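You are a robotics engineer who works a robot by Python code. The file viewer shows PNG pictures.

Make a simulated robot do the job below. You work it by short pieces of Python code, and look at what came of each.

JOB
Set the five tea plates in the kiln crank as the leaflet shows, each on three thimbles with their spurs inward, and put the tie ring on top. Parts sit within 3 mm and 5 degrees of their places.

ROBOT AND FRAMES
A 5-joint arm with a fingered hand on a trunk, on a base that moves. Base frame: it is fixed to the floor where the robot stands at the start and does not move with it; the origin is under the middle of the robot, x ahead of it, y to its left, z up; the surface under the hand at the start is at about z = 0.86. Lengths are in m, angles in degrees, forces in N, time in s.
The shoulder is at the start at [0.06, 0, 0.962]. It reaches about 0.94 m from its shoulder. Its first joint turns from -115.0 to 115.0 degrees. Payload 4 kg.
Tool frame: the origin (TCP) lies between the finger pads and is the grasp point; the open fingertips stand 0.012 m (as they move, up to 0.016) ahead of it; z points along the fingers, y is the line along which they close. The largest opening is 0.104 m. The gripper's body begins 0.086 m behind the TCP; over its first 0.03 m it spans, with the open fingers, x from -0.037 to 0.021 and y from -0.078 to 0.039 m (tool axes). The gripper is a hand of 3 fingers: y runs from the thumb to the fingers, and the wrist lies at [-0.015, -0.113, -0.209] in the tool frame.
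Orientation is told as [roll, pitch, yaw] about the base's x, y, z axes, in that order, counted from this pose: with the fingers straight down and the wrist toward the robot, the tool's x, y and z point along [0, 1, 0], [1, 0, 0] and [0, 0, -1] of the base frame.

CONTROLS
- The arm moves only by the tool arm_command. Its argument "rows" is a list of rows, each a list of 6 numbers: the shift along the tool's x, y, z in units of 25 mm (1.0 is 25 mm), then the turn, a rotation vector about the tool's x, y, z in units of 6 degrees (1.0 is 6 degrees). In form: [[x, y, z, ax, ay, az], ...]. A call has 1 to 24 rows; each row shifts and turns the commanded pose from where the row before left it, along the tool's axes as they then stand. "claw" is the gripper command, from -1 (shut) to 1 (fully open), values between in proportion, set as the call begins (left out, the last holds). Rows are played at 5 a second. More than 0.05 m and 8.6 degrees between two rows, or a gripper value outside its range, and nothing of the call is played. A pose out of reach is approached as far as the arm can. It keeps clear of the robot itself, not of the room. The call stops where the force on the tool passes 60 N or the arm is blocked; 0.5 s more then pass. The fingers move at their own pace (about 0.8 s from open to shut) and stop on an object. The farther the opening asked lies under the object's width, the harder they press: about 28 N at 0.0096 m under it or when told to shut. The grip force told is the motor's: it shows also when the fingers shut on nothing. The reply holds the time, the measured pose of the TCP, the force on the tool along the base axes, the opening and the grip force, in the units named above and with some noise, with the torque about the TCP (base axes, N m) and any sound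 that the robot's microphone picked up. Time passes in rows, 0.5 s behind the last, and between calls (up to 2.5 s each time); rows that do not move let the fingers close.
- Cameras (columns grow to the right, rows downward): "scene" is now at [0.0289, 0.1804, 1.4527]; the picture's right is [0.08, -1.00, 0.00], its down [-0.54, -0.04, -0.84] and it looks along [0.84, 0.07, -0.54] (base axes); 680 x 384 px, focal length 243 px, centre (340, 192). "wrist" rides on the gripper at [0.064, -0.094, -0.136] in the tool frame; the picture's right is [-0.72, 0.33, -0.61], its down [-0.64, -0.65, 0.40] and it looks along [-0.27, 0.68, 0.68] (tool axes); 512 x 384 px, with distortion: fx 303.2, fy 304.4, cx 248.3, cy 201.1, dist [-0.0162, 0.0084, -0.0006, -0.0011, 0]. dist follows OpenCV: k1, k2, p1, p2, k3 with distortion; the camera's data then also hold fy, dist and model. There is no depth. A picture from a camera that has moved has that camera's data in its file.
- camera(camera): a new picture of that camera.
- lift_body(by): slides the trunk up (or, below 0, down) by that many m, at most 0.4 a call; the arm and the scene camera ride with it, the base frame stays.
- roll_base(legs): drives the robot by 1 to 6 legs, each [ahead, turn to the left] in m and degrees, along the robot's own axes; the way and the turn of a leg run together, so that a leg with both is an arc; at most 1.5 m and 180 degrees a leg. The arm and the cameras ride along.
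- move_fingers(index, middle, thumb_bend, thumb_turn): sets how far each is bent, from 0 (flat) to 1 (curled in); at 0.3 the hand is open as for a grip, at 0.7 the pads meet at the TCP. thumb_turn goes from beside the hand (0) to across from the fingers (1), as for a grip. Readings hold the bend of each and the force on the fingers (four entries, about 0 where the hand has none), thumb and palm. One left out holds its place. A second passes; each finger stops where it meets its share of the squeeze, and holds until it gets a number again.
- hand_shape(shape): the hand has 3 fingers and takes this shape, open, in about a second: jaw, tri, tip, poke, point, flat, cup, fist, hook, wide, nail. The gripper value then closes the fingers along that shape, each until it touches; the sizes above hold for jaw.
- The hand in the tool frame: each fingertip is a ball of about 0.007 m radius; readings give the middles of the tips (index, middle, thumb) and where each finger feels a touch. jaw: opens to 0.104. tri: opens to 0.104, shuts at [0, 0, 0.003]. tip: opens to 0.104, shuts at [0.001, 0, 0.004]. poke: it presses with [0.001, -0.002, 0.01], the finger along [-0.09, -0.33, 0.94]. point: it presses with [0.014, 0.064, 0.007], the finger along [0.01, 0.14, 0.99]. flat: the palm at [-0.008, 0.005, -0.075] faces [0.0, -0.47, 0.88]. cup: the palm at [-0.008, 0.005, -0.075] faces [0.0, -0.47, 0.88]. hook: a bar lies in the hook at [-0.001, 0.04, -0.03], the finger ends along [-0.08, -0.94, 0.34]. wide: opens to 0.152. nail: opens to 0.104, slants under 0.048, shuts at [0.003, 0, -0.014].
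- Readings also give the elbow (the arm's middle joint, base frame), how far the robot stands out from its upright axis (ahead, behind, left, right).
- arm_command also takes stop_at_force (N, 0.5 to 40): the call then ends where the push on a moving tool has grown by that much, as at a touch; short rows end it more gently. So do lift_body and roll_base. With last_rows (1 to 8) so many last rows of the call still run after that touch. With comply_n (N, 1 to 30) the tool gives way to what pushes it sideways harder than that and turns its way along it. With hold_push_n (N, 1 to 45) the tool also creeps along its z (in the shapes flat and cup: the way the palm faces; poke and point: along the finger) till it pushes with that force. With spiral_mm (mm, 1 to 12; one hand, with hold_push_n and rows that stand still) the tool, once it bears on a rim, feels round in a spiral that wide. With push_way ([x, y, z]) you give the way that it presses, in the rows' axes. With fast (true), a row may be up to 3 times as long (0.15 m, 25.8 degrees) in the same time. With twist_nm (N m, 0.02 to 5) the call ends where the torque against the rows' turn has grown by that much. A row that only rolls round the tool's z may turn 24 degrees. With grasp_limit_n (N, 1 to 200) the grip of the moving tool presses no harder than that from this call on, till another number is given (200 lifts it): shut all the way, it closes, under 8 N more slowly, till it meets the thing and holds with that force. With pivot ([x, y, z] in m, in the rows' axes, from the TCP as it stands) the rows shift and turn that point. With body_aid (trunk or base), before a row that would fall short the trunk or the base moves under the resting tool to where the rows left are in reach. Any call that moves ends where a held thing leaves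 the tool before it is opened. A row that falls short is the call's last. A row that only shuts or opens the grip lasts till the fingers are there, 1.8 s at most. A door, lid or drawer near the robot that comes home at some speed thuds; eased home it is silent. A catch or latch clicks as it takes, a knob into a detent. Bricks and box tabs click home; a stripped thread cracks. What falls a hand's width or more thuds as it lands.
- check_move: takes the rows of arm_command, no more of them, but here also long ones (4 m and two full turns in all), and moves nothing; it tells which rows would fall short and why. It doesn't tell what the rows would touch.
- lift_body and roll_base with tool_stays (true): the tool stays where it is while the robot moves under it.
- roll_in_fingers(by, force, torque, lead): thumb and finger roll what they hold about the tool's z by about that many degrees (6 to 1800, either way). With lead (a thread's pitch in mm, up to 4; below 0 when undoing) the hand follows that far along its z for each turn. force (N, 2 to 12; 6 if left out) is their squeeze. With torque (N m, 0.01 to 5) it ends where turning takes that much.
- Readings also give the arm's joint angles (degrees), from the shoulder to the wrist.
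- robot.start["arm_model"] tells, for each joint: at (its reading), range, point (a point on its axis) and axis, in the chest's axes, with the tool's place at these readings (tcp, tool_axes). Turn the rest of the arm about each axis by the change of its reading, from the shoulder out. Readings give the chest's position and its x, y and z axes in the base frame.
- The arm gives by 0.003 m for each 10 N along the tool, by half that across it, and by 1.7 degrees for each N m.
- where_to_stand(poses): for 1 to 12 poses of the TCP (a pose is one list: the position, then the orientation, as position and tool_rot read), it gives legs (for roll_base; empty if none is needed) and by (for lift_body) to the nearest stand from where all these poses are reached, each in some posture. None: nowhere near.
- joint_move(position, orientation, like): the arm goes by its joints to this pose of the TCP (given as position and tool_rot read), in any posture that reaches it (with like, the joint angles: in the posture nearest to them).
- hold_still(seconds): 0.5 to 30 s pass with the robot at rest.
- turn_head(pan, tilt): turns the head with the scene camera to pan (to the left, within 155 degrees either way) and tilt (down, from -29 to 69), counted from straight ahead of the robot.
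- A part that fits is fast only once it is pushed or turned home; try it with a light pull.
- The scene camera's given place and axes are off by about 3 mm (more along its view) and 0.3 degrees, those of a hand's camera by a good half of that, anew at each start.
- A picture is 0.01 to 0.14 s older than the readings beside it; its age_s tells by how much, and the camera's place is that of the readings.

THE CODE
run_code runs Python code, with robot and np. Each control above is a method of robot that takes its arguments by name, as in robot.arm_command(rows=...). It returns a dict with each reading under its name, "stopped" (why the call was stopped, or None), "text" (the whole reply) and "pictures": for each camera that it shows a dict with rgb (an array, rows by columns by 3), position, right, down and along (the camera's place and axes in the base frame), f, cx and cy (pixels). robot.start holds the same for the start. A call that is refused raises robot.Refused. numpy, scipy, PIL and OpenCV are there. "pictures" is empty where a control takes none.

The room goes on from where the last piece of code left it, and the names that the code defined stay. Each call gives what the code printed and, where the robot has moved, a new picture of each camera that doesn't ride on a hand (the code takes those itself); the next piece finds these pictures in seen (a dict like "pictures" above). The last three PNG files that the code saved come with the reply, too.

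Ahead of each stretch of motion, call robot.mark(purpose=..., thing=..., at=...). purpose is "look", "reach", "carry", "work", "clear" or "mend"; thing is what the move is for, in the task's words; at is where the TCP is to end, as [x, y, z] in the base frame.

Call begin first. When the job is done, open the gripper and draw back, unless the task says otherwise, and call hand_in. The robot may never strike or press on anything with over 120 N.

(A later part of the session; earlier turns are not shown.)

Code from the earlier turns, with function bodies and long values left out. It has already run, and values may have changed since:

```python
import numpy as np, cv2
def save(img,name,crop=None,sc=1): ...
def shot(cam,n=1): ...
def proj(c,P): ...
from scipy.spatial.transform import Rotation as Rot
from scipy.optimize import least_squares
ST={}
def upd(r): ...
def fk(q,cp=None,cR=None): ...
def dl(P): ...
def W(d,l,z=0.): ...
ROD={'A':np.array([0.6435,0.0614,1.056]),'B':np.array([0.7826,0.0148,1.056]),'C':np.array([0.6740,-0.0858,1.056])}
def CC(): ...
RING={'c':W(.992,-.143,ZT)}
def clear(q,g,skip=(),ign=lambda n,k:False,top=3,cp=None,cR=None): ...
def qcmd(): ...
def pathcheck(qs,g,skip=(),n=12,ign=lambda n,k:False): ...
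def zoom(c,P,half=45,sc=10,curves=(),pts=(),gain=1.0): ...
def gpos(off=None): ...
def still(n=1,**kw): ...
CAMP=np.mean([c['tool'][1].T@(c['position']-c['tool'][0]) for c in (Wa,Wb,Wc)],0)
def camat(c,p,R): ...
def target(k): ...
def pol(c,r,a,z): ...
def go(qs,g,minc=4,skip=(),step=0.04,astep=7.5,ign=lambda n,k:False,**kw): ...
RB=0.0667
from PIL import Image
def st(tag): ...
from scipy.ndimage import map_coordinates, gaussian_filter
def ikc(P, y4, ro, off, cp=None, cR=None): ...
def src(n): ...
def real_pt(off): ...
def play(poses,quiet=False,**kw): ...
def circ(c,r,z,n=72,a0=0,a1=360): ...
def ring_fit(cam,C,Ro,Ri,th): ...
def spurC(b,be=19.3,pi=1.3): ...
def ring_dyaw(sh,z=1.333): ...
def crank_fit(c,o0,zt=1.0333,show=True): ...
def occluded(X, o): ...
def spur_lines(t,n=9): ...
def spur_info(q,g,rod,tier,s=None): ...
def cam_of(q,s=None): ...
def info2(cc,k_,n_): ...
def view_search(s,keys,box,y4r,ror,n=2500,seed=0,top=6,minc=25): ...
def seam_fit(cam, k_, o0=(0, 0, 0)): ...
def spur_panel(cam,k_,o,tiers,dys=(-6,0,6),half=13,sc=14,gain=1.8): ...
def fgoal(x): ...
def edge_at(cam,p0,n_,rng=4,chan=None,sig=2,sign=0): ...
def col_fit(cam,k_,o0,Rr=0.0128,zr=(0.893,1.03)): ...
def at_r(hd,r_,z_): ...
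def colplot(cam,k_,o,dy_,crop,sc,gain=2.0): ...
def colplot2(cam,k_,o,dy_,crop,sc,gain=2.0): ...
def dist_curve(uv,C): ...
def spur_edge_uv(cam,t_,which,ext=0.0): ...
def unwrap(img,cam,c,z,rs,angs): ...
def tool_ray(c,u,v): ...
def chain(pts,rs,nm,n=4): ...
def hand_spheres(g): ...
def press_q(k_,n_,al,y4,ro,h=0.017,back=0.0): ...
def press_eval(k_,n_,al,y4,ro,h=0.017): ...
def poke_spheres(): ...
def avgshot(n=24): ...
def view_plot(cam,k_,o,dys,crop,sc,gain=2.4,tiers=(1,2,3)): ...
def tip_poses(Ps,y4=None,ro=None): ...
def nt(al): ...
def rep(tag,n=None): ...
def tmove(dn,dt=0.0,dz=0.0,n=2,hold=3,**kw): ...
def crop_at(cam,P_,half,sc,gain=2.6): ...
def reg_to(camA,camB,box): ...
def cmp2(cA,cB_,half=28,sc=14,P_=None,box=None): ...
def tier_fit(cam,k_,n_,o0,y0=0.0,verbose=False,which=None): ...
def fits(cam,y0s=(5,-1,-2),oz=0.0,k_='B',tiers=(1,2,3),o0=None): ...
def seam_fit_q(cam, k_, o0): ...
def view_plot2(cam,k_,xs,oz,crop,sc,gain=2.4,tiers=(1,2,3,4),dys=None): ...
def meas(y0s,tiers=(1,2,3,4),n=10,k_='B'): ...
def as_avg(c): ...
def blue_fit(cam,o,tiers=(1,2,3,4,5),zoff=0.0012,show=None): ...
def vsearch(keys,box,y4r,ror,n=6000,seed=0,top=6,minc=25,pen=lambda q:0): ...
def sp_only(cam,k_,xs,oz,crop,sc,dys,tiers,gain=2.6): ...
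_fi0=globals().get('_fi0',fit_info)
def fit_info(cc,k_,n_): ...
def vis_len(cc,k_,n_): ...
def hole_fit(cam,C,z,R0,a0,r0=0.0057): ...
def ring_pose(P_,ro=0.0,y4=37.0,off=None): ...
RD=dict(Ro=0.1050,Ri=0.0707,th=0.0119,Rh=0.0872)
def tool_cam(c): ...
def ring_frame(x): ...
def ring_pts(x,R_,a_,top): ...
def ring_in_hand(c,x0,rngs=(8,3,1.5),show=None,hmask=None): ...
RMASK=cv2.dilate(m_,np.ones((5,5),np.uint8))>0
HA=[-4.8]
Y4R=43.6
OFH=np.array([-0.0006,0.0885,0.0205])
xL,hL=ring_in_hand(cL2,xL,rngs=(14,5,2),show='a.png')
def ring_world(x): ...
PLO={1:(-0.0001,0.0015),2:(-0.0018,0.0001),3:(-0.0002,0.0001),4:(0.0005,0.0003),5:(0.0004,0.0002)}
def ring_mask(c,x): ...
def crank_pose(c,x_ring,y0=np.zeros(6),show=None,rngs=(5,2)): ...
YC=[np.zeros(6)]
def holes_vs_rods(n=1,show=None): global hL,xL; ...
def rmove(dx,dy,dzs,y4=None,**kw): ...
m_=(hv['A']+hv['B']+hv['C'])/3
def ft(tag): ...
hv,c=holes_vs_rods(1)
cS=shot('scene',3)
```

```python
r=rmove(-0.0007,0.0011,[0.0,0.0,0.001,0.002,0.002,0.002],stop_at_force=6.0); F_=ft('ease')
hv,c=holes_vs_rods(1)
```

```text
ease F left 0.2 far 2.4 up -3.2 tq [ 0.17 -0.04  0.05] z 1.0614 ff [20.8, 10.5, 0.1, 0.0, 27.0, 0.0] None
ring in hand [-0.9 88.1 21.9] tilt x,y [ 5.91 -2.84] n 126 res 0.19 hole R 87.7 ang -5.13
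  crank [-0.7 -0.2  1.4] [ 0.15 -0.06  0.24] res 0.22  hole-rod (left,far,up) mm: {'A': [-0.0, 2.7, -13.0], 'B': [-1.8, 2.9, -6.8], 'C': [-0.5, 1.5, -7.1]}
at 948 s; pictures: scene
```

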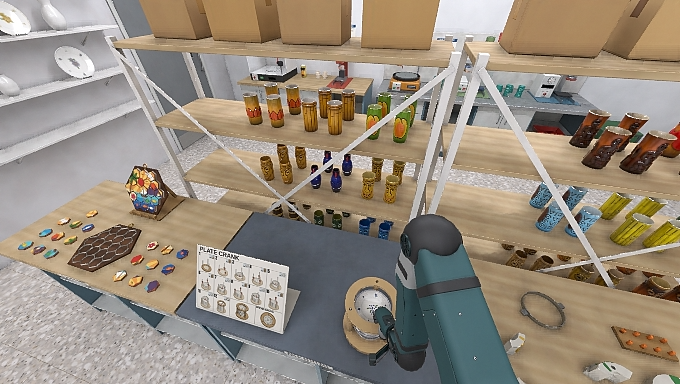

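```python
r=rmove(-0.0005,0.0009,[0.0,0.001,0.002,0.003,0.003,0.003],stop_at_force=7.0); F_=ft('ease')
hv,c=holes_vs_rods(1)
```

```text
ease F left 0.2 far 1.9 up -3.5 tq [ 0.28 -0.02  0.04] z 1.0573 ff [20.9, 10.7, 0.0, 0.0, 27.5, 0.0] None
ring in hand [-0.3 88.1 24.2] tilt x,y [ 7.1  -0.31] n 129 res 0.18 hole R 87.6 ang -5.10
  crank [-2.1 -2.   1.2] [0.19 0.   0.22] res 0.23  hole-rod (left,far,up) mm: {'A': [-0.0, 3.2, -15.5], 'B': [-2.1, 3.3, -16.7], 'C': [-0.5, 1.9, -14.0]}
at 950 s; pictures: scene
```

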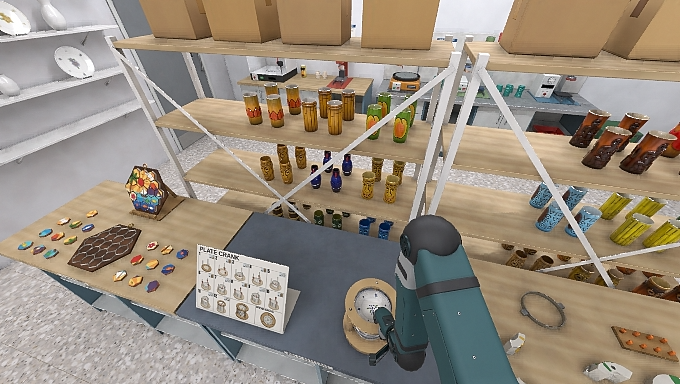

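```python
r=rmove(0.0,0.0006,[0.002,0.004,0.006,0.0075,0.009,0.010,0.011,0.012,0.013,0.014],stop_at_force=6.0); F_=ft('seat')
r=upd(robot.hold_still(seconds=0.5)); F_=ft('rest')
hv,c=holes_vs_rods(2); save(c['rgb'],'a.png',sc=2)
```

```text
seat F left 0.5 far 0.1 up -2.5 tq [0.18 0.04 0.07] z 1.0454 ff [19.7, 10.0, 0.0, 0.0, 27.1, 0.0] None
rest F left 0.6 far 0.9 up -3.0 tq [ 0.19 -0.01  0.07] z 1.0453 ff [20.0, 9.9, 0.0, 0.0, 27.1, 0.0] None
ring in hand [ 0.2 88.2 23.4] tilt x,y [ 6.35 -0.32] n 134 res 0.04 hole R 87.7 ang -5.42
  crank [-1.8 -1.1  1. ] [0.49 0.1  0.52] res 0.25  hole-rod (left,far,up) mm: {'A': [0.9, 3.8, -26.9], 'B': [-0.9, 4.2, -26.5], 'C': [0.2, 2.9, -25.7]}
at 952 s; pictures: scene, a.png
```

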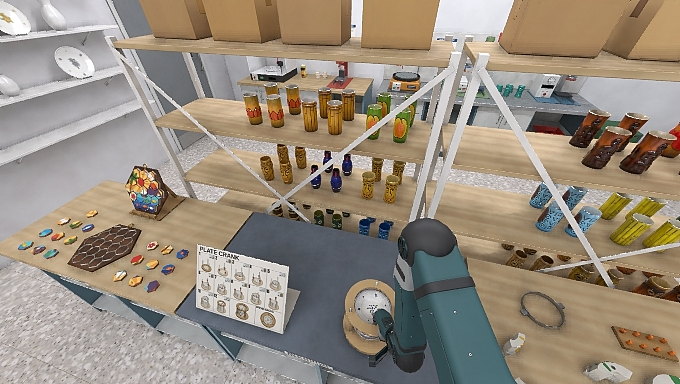

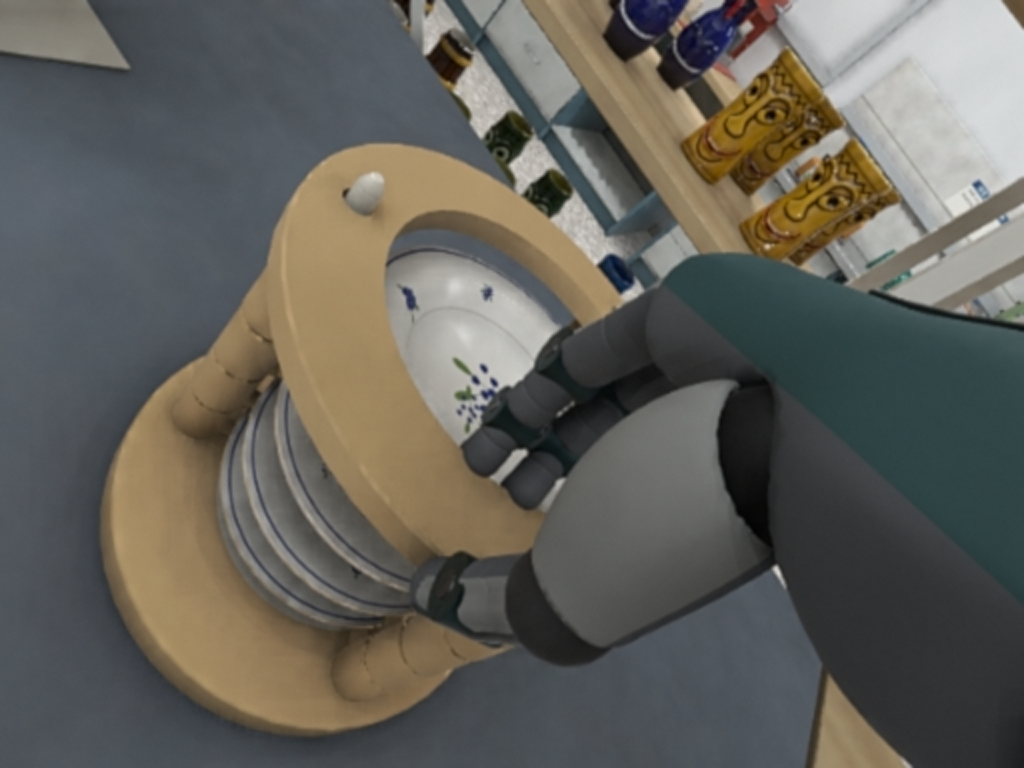

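```python
r=rmove(0.0,0.0,[0.0007,0.0014,0.002,0.0026,0.0032,0.0038,0.0044],stop_at_force=4.0); F_=ft('seat')
r=upd(robot.hold_still(seconds=0.5)); F_=ft('rest')
hv,c=holes_vs_rods(2)
print([real_pt(np.array(t_)).round(4).tolist() for t_ in r['fingertips']])
```

```text
seat F left -0.6 far 1.1 up -2.1 tq [ 0.17 -0.04  0.13] z 1.0459 ff [19.6, 8.8, 0.0, 0.0, 26.2, 0.1] stopped in row 3: the force on the tool changed by as much as was asked; the commanded pose now lies on the row's line, as far along as the tool got
rest F left 0.0 far 1.8 up -2.1 tq [ 0.16 -0.01  0.13] z 1.0459 ff [19.5, 8.7, 0.0, 0.1, 26.2, 0.1] None
ring in hand [ 0.6 88.  23.1] tilt x,y [ 6.2 -0.2] n 133 res 0.23 hole R 87.7 ang -5.61
  crank [-1.  -0.9  2. ] [ 0.37 -0.01  0.29] res 0.22  hole-rod (left,far,up) mm: {'A': [0.5, 3.2, -26.3], 'B': [-1.1, 4.0, -26.1], 'C': [-0.5, 2.7, -26.1]}
[[0.642, -0.0353, 1.0439], [0.6531, -0.0482, 1.0449], [0.6121, -0.0653, 1.0406]]
at 954 s; pictures: scene
```

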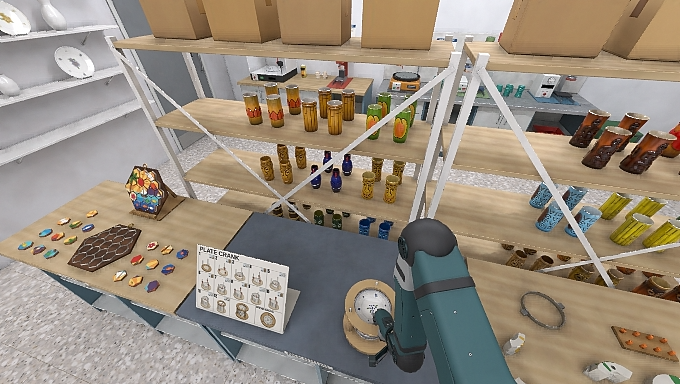

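```python
p0,R0=ST['cmd']; yh2=R0[:,1]*[1,1,0]; yh2/=np.linalg.norm(yh2)
robot.mark(purpose="clear",thing="tie ring",at=(p0+[0,0,0.045]).round(3).tolist())
r=still(3,claw=-0.25); st('open'); ft('open')
assert max(r['finger forces'])<0.6
ps=[ring_pose(p0+[0,0,d_]+e_*yh2,y4=Y4R,off=np.zeros(3)) for d_,e_ in ((0.005,0),(0.014,0),(0.026,0),(0.038,0),(0.045,0))]
r=play(ps); RING['c']=np.r_[CC()[:2],1.0333]
cF=avgshot(12); save(cF['rgb'],'a.png',sc=2); cS=shot('scene',6); Image.fromarray(zoom(cS,np.r_[CC()[:2],1.03][None],40,13,gain=1.1)).save('b.png')
```

```text
t 955.5 p [0.6281, -0.0523, 1.0441] rot [0.5, -5.8, 36.6] F [-0.3, 0.1, -0.5] gap 0.0575 grip 0.1 stop None
open t 955.5 p [0.6281, -0.0523, 1.0441] F [-0.3, 0.1, -0.5] Fm [0.24, 0.12, -0.46] gap 0.0575 ff [0.0, 0.0] 0.0 tips [[5.4, 35.6, 4.6], [-10.5, 36.5, 3.8], [0.5, -36.5, 2.7]] rel [None, None, None] None
open F left -0.2 far 0.1 up -0.5 tq [-0.03  0.   -0.01] z 1.0441 ff [0.0, 0.0, 0.0, 0.0, 0.0, 0.0] None
t 956.9 p [0.6254, -0.0543, 1.0898] rot [0.4, -6.0, 36.3] F [0.6, 0.6, -0.8] gap 0.0575 grip 0.2 stop None
at 957 s; pictures: scene, a.png, b.png
```

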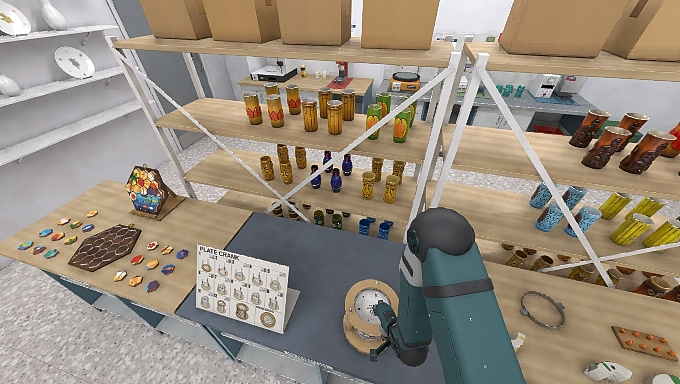

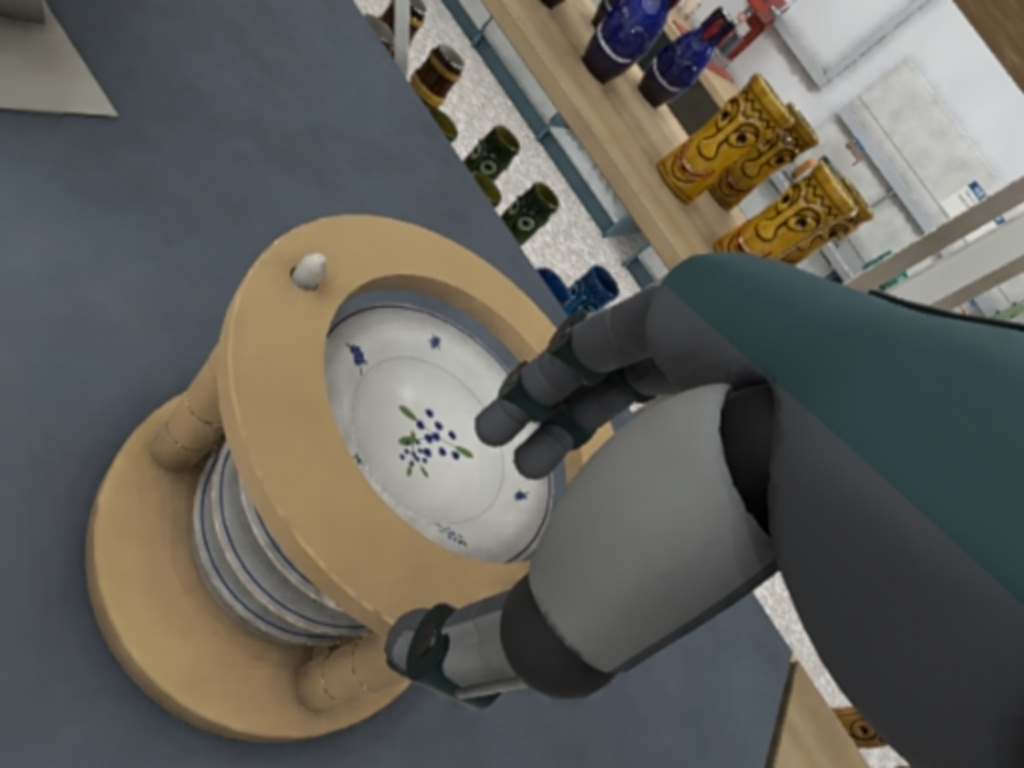

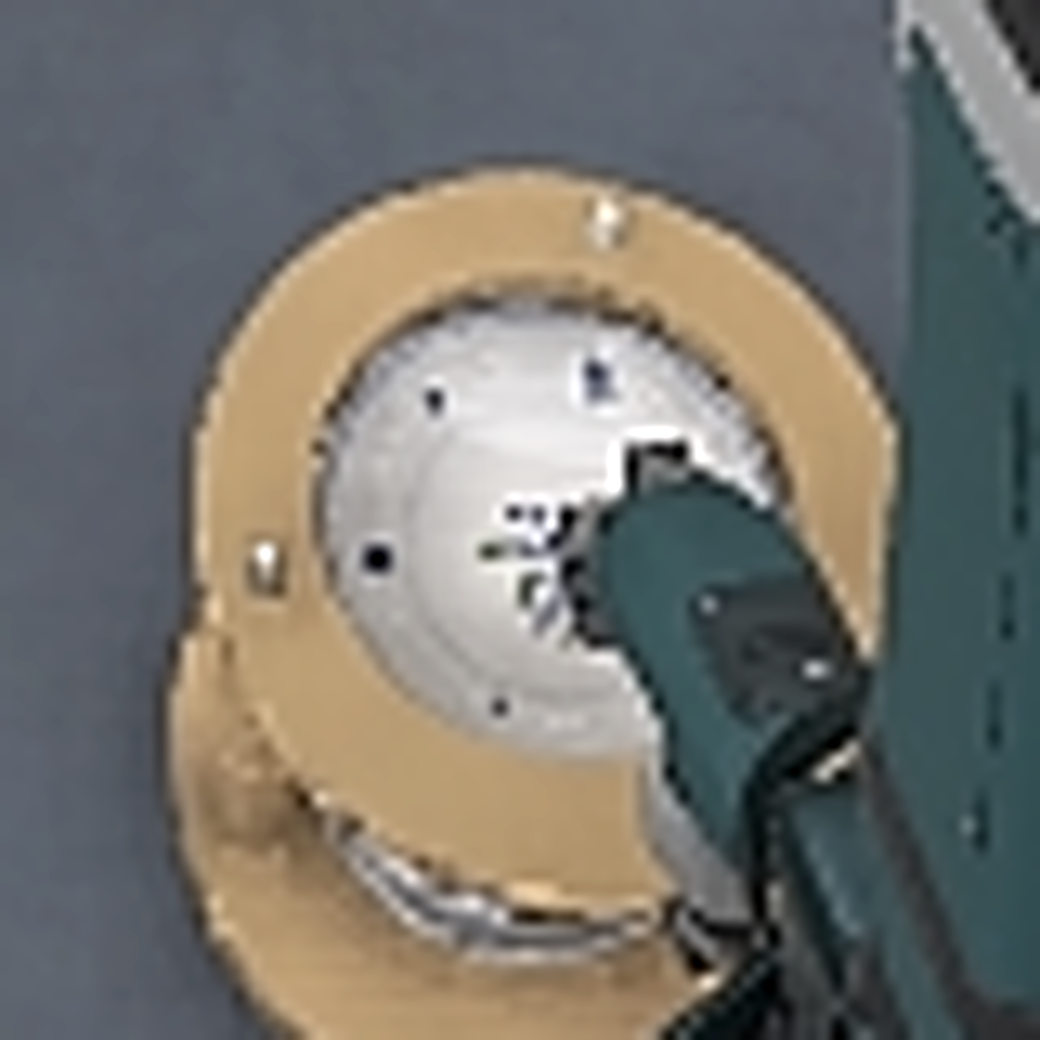

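```python
_oc0=globals().get('_oc0',occluded)
def occluded(X,o):
    d_=o-X; hit=_oc0(X,o)
    for z_ in (1.0333,1.039,1.045):
        s=(z_-X[:,2])/np.where(np.abs(d_[:,2])<1e-9,1e-9,d_[:,2]); P=X+s[:,None]*d_; r_=np.hypot(P[:,0]-CC()[0],P[:,1]-CC()[1]); hit|=(s>0)&(s<1)&(r_>0.0705)&(r_<0.106)
    return hit
m_=np.zeros((384,512),np.uint8); cv2.fillPoly(m_,[np.array([(232,215),(245,190),(275,160),(325,138),(345,122),(375,122),(512,155),(512,384),(230,384),(188,335),(192,305),(250,290),(258,240)])],1); MASK=cv2.dilate(m_,np.ones((5,5),np.uint8))>0
q0=qcmd(); print(q0.round(0),dl(ST['p']))
def vsearch2(keys,box,y4r,ror,n=9000,seed=0,top=6,minc=30):
    rs=np.random.RandomState(seed); out=[]; lo=np.array([b_[0] for b_ in box]+[y4r[0],ror[0]]); hi=np.array([b_[1] for b_ in box]+[y4r[1],ror[1]])
    for i in range(n):
        x_=lo+(hi-lo)*rs.rand(5) if (i<n*0.7 or len(out)<3) else np.clip(out[rs.randint(min(6,len(out)))][1]+(hi-lo)*0.05*rs.randn(5),lo,hi)
        q=ikc(W(*x_[:3]),x_[3],x_[4],CAMP)
        if q is None or q[2]>144 or q[2]<15: continue
        cc=cam_of(q); v=[]
        for kk in keys:
            v.append(fit_info(cc,*kk))
            if v[0]==0: break
        if v[0]==0: continue
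        sc_=v[0]+0.5*np.mean(v)-0.001*np.abs(q-q0).sum()
        if len(out)>8 and sc_<out[8][0]: continue
        cl=clear(q,0.057)[0]
        if cl[0]<minc: continue
        out.append((sc_,x_,q,v,cl)); out.sort(key=lambda z:-z[0])
    for e in out[:top]: print(e[1].round(3).tolist(),np.round(e[3],2).tolist(),e[4],'tcp',dl(fk(e[2])[0]),e[2].round(0))
    return out
oF=vsearch2([('C',5),('C',4),('C',3)],[(0.48,0.8),(-0.4,-0.18),(1.02,1.10)],(20,100),(-90,60))
```

```text
[-31.  53. 141. -57.  -0.] [ 0.601 -0.181  1.09 ]
at 957 s; pictures: none, as the robot has not moved
```

```python
out=[]
for rel in (100,110,120,-100,-110,-120):
  for dist in (0.08,0.11,0.14):
    for zc in (1.03,1.045,1.06):
      for y4 in range(30,111,10):
        for ro in range(-80,61,20):
            q=ikc(pol(ROD['C'],dist,target('C')+rel,zc),y4,ro,CAMP)
            if q is None or q[2]>145: continue
            cc=cam_of(q); uv=proj(cc,np.array([np.r_[ROD['C'][:2],1.035],np.r_[ROD['C'][:2],0.97]]))
            if not((uv>25).all() and (uv<[490,360]).all()) or (ROD['C']-cc['position'])@cc['along']<0.04: continue
            v=[_fi0(cc,'C',n_) for n_ in (5,4,3)]; cl=clear(q,0.057)[0]
            out.append((round(v[0],2),cl[0],rel,dist,zc,y4,ro,np.round(v,2).tolist(),cl,dl(fk(q)[0]).tolist(),uv.round().tolist()))
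print(len(out)); good=[o_ for o_ in out if o_[1]>25]; good.sort(key=lambda z:-z[0]); print(len(good))
for o_ in good[:10]: print(o_)
```

```text
535
0
at 957 s; pictures: none, as the robot has not moved
```

```python
out.sort(key=lambda z:-z[1])
for o_ in out[:8]: print(o_)
print(clear(q0,0.057)); print(RING)
```

```text
(0.0, 16.4, 120, 0.08, 1.06, 40, 20, [0.0, 0.63, 0.55], (16.4, 'ring', 'palm'), [0.655, -0.262, 0.916], [[277.0, 26.0], [192.0, 185.0]])
(0.26, 16.4, 120, 0.14, 1.03, 60, 20, [0.26, 0.35, 0.38], (16.4, 'th12', 'i2'), [0.64, -0.249, 0.924], [[291.0, 36.0], [225.0, 169.0]])
(0.31, 14.5, 120, 0.14, 1.045, 60, 20, [0.31, 0.38, 0.37], (14.5, 'ring', 'palm'), [0.64, -0.249, 0.939], [[273.0, 72.0], [213.0, 193.0]])
(0.43, 12.4, 120, 0.11, 1.06, 50, 20, [0.43, 0.48, 0.45], (12.4, 'ring', 'palm'), [0.649, -0.255, 0.933], [[268.0, 61.0], [199.0, 194.0]])
(0.37, 12.0, 120, 0.14, 1.06, 50, 20, [0.37, 0.38, 0.37], (12.0, 'th0', 'i0'), [0.62, -0.253, 0.933], [[282.0, 50.0], [221.0, 165.0]])
(0.0, 10.7, 120, 0.08, 1.06, 50, 20, [0.0, 0.64, 0.58], (10.7, 'ring', 'palm'), [0.678, -0.257, 0.933], [[251.0, 83.0], [173.0, 236.0]])
(0.32, 9.5, 120, 0.14, 1.045, 60, 40, [0.32, 0.38, 0.37], (9.5, 'th0', 'i0'), [0.628, -0.235, 0.923], [[237.0, 33.0], [219.0, 174.0]])
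(0.36, 9.5, 120, 0.14, 1.06, 60, 40, [0.36, 0.38, 0.37], (9.5, 'th9', 'i0'), [0.628, -0.235, 0.938], [[232.0, 72.0], [216.0, 198.0]])
[(33.8, 'ring', 't0'), (44.9, 'rodC', 'm0'), (58.4, 'th13', 'm0')]
{'c': array([ 6.99074845e-01, -4.80310230e-04,  1.03330000e+00])}
at 957 s; pictures: none, as the robot has not moved
```

```python
out=[]
for rel in (100,108,115,122):
  for dist in (0.16,0.19,0.22):
    for zc in (1.03,1.05,1.07):
      for y4 in range(40,111,10):
        for ro in range(-40,61,10):
            q=ikc(pol(ROD['C'],dist,target('C')+rel,zc),y4,ro,CAMP)
            if q is None or q[2]>145: continue
            cc=cam_of(q); uv=proj(cc,np.array([np.r_[ROD['C'][:2],1.045],np.r_[ROD['C'][:2],0.94],np.r_[ROD['A'][:2],1.045]]))
            if not((uv>15).all() and (uv<[497,369]).all()): continue
            cl=clear(q,0.057)[0]
            if cl[0]<30: continue
            v=[_fi0(cc,'C',n_) for n_ in (5,4,3)]+[_fi0(cc,'A',5)]
            out.append((round(v[0],2),rel,dist,zc,y4,ro,np.round(v,2).tolist(),cl,dl(fk(q)[0]).tolist(),q.round().tolist()))
out.sort(key=lambda z:-z[0]); print(len(out))
for o_ in out[:10]: print(o_)
```

```text
1
(0.19, 115, 0.22, 1.07, 60, 50, [0.19, 0.0, 0.0, 0.08], (36.1, 'pl3', 'i0'), [0.543, -0.183, 0.941], [-32.0, 101.0, 119.0, -100.0, 50.0])
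at 957 s; pictures: none, as the robot has not moved
```

```python
RMASK0=RMASK.copy(); RMASK=MASK.copy()
p,R=cF['tool']; Cw=np.r_[CC()[:2]+[-0.001,0.001],1.0325]; x0=np.r_[R.T@(Cw-p),6.0,-0.3]
xF,hF=ring_in_hand(cF,x0,rngs=(10,4,2),show='a.png')
nw=R@ring_frame(xF)@np.array([0,0,-1.]); print('ring centre',(p+R@xF[:3]).round(4),'tilt deg',np.degrees(np.arccos(nw[2])).round(2))
y,rods,md=crank_pose(cF,xF,YC[0],'b.png'); print((y[:3]*1e3).round(1),y[3:].round(2))
for k_,da in (('A',0),('B',120),('C',240)): print(k_,((p+R@ring_pts(xF,0.0872,-5.5+da,0)[0]-rods[k_])*1e3).round(1))
camF=camat(cF,p,R); occluded_keep=occluded; blue_fit(camF,y[:3],tiers=(1,2,3,5))
```

```text
ring in hand [-0.8 84.6 67.3] tilt x,y [ 6.05 -0.51] n 96 res 0.09 hole R 87.6 ang -5.77
ring centre [0.6568 0.0369 1.041 ] tilt deg 6.73
{'bl1': (4, -0.64), 'bl2': (5, -0.6), 'bl3': (4, -0.99), 'bl5': (2, -0.27), 'seamA': (2, 0.63), 'seamC': (6, 0.27), 'silA': (0, 0.0), 'silC': (0, 0.0)}
[-3.7 -4.3  5.4] [ 0.07 -0.04 -0.  ]
A [-66.3  -5.4 -28. ]
B [-65.8  89.  -11.4]
C [ 16.5  41.6 -24.8]
  plate 2 base xy [-1.1  0.9] n 6 arc 171 213 res 0.18
at 957 s; pictures: a.png, b.png
```

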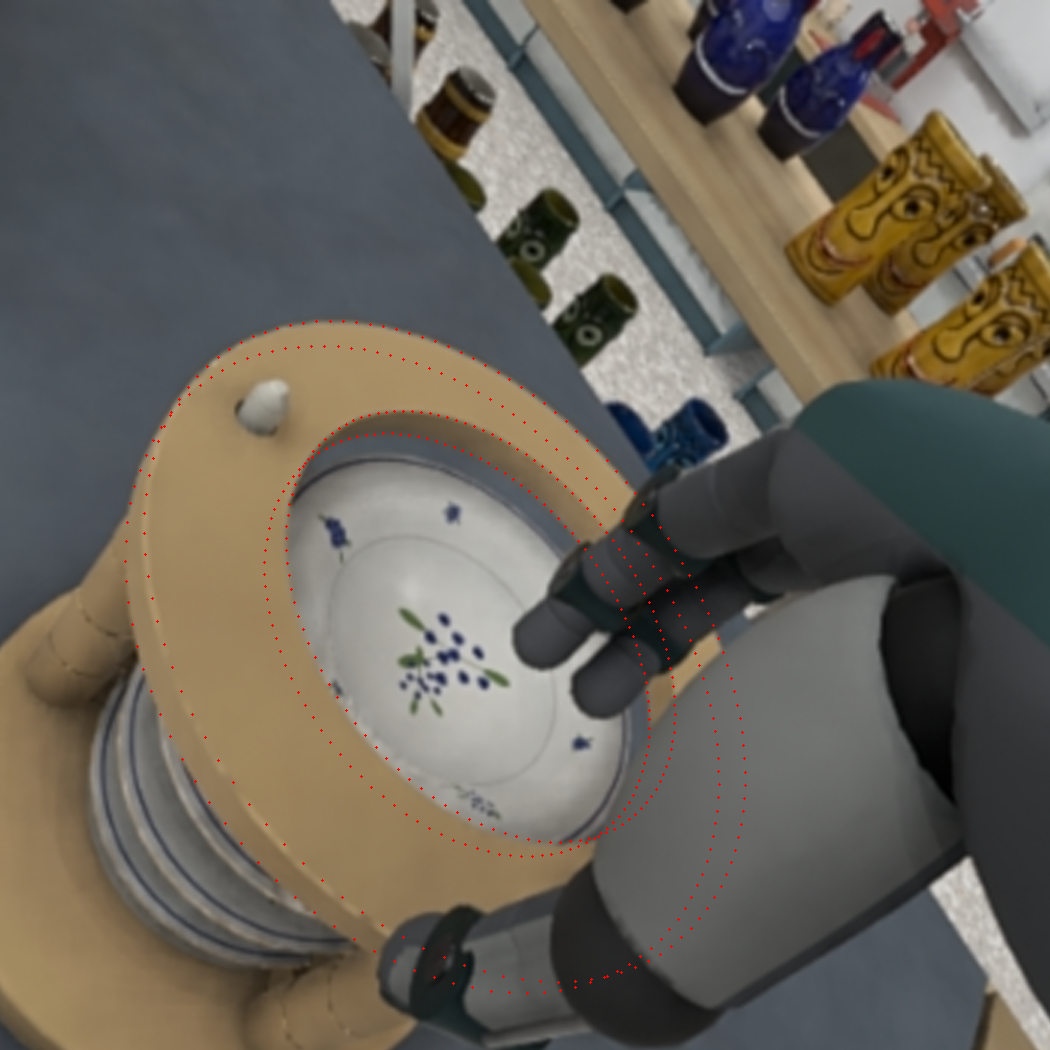

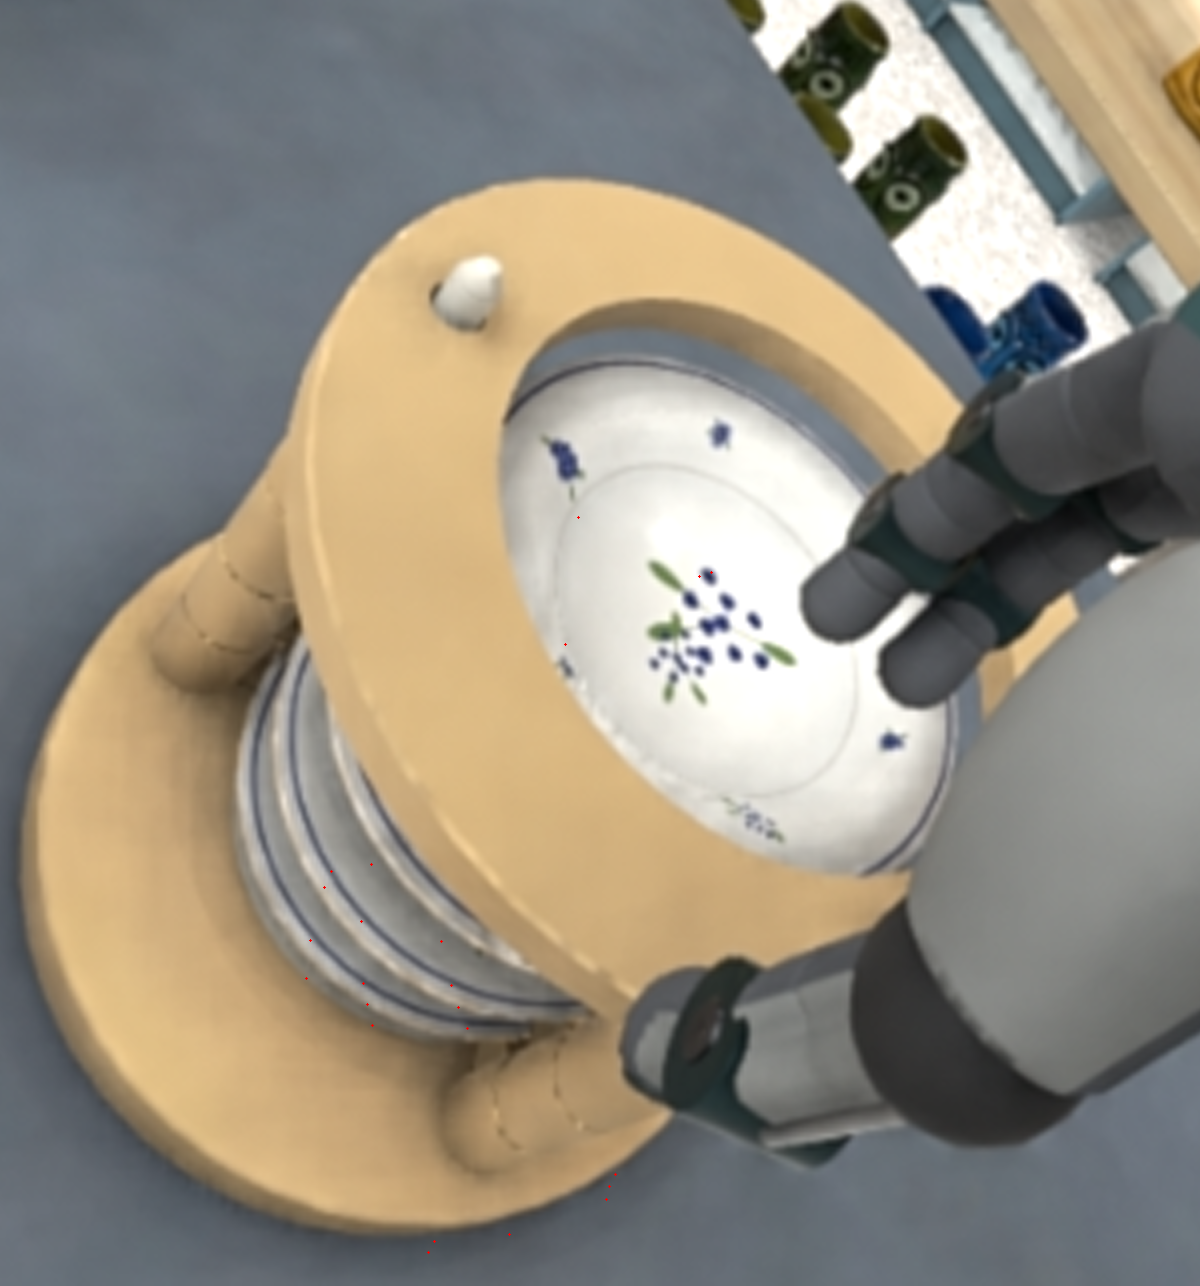

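```python
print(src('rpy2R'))
R0=np.array([[0,1,0],[1,0,0],[0,0,-1.]]).T; upd(ST['r']); print(ST['R'].round(2),ST['cmd'][1].round(2))
cF['tool']=(ST['p'].copy(),ST['R'].copy()); p,R=cF['tool']
nw=R@ring_frame(xF)@np.array([0,0,-1.]); print('ring centre',(p+R@xF[:3]).round(4),'tilt deg',np.degrees(np.arccos(nw[2])).round(2))
y,rods,md=crank_pose(cF,xF,YC[0],'b.png'); print((y[:3]*1e3).round(1),y[3:].round(2))
for k_,da in (('A',0),('B',120),('C',240)): print(k_,((p+R@ring_pts(xF,0.0872,-5.5+da,0)[0]-rods[k_])*1e3).round(1))
camF=camat(cF,p,R); blue_fit(camF,y[:3],tiers=(1,2,3,5))
```

```text
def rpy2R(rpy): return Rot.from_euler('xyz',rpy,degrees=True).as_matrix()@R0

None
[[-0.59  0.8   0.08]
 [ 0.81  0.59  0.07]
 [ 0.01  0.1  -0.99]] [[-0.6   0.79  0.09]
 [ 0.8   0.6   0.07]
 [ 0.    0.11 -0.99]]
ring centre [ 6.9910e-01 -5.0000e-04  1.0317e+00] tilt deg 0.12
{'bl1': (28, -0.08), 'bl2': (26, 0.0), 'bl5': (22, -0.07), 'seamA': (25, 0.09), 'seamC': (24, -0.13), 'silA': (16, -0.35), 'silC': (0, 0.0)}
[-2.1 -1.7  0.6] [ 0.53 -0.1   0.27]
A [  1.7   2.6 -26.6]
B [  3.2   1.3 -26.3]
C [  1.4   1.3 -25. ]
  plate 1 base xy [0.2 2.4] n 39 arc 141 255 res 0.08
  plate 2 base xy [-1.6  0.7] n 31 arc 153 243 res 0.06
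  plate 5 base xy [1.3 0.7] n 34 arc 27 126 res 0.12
at 957 s; pictures: b.png
```

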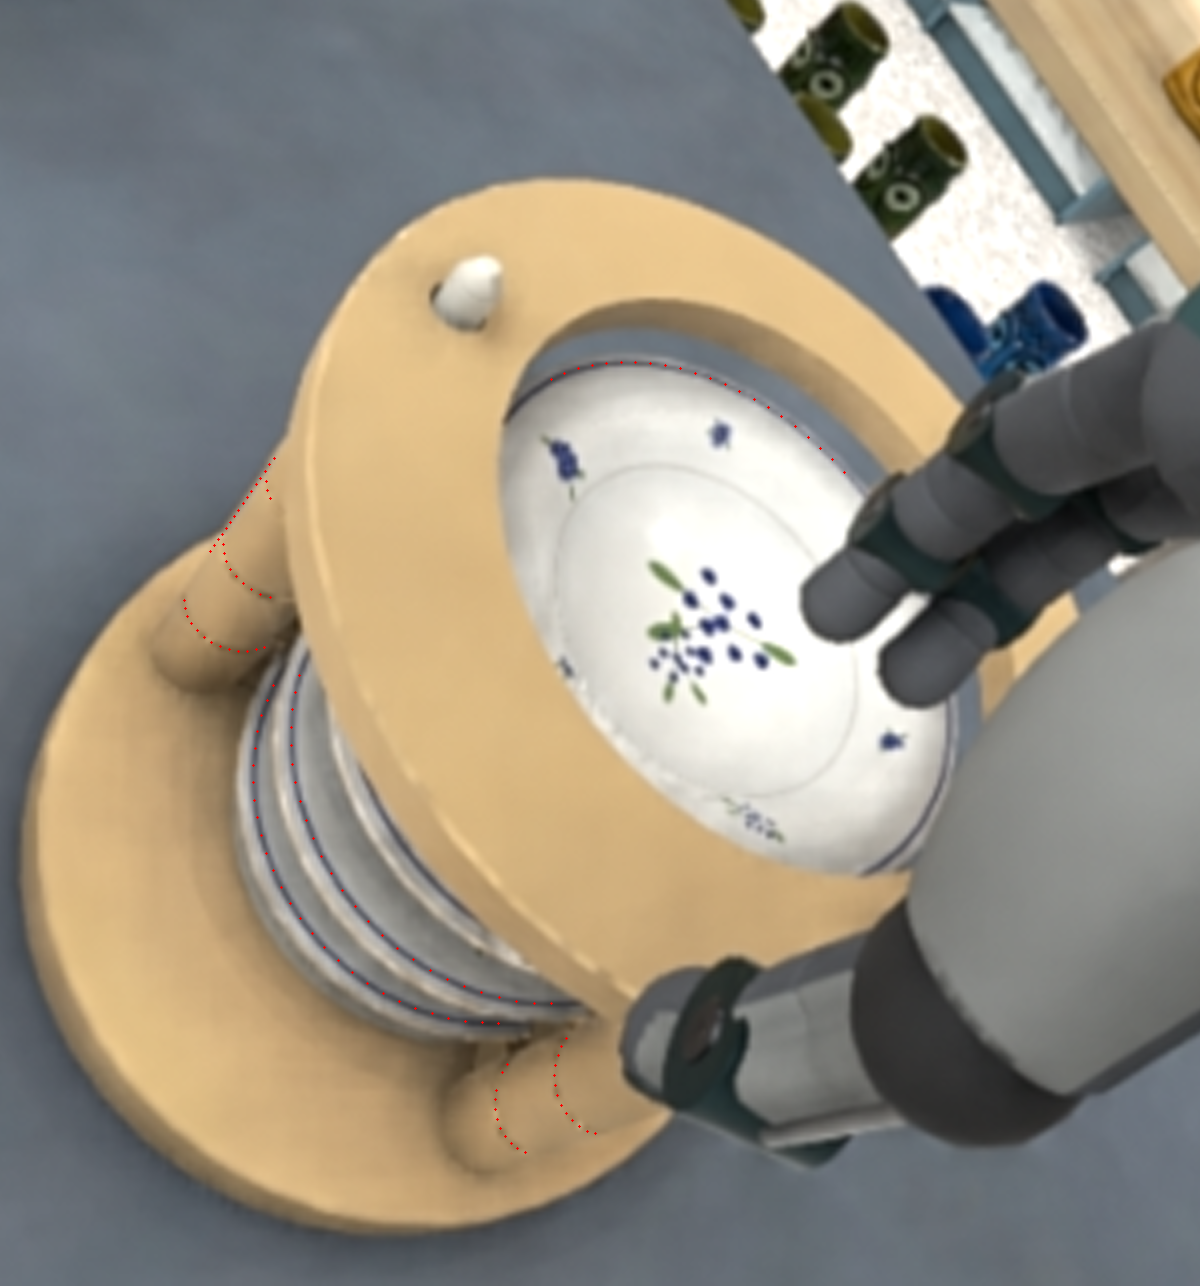

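```python
qw=[ikc(W(0.615,-0.215,1.125),40,0,np.zeros(3)),ikc(W(0.64,-0.32,1.15),37,0,np.zeros(3)),ikc(W(0.65,-0.44,1.155),35,0,np.zeros(3))]
print([q.round(0) for q in qw]); print(pathcheck([qcmd()]+qw,0.104))
robot.mark(purpose="clear",thing="kiln crank",at=fk(qw[-1])[0].round(3).tolist())
go(qw,0.104,minc=20,claw=1.0)
cS=shot('scene',12); Image.fromarray(zoom(cS,np.r_[CC()[:2],0.99][None],40,13,gain=1.1)).save('a.png'); cW=avgshot(6); save(cW['rgb'],'b.png',sc=2); print(ST['r']['finger_gap'])
```

```text
[array([-26.,  44., 144., -47.,   0.]), array([ -9.,  37., 144., -38.,   0.]), array([  8.,  36., 141., -31.,   0.])]
[(40.1, 'ring', 'm0'), (57.4, 'rodC', 'm0'), (63.4, 'pl1', 'm0'), (68.0, 'th13', 'm0')]
clear [(40.1, 'ring', 'm0'), (57.4, 'rodC', 'm0'), (63.4, 'pl1', 'm0'), (68.0, 'th13', 'm0')]
t 959.1 p [0.7258, -0.2986, 1.1525] rot [0.1, 2.4, -2.9] F [0.3, -0.2, -0.4] gap 0.1516 grip 0.0 stop None
0.1516
at 959 s; pictures: scene, a.png, b.png
```

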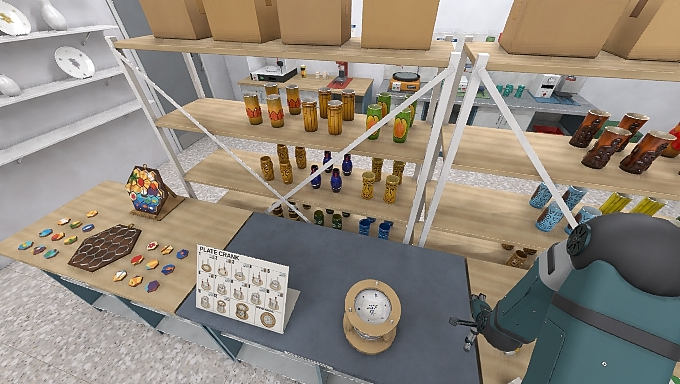

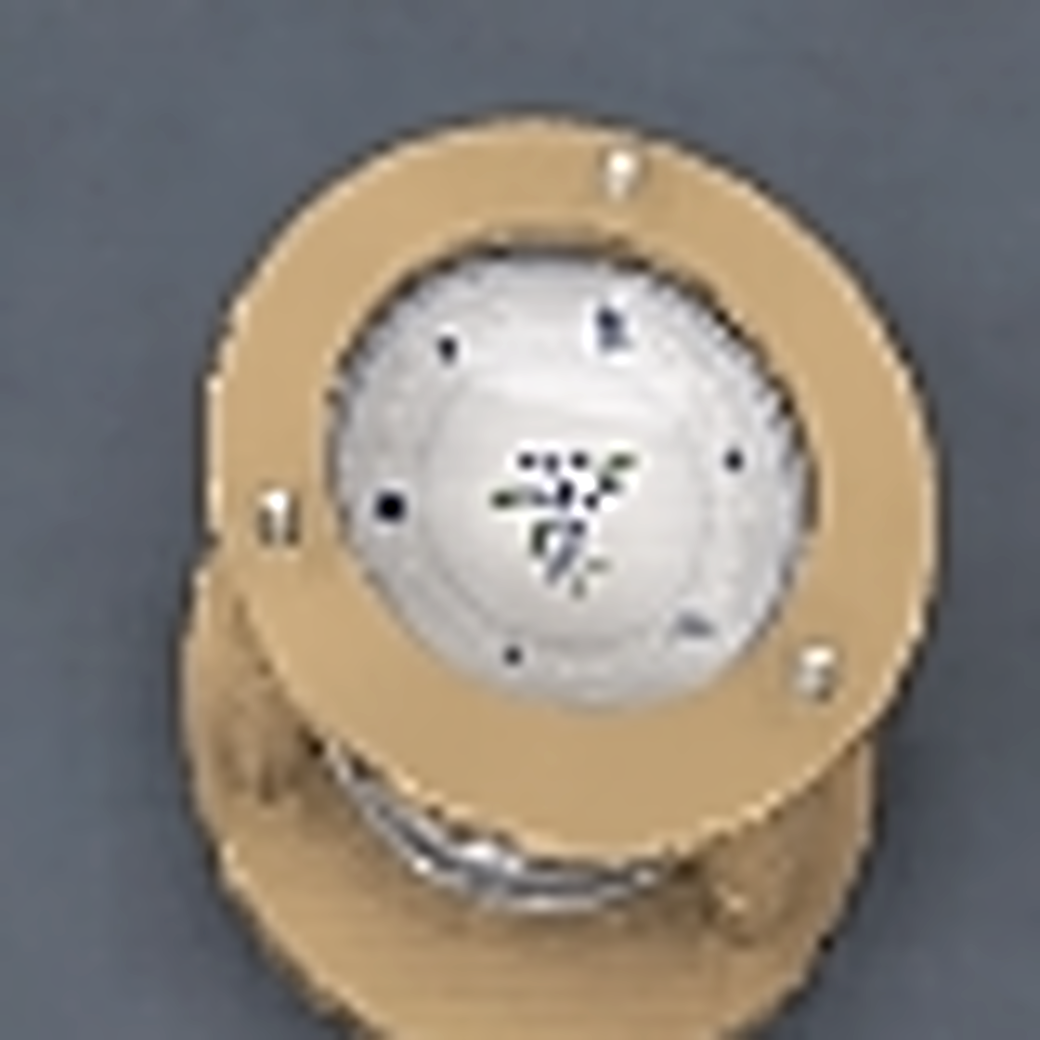

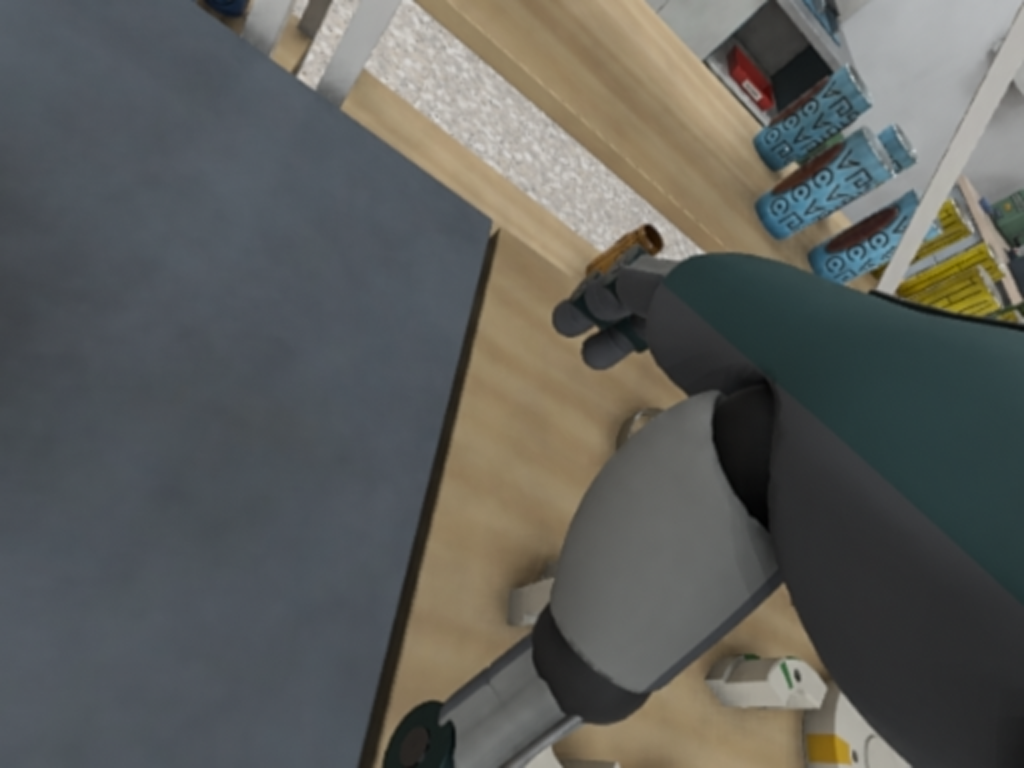

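Request:
hand_in()

```text
Handed in.
```

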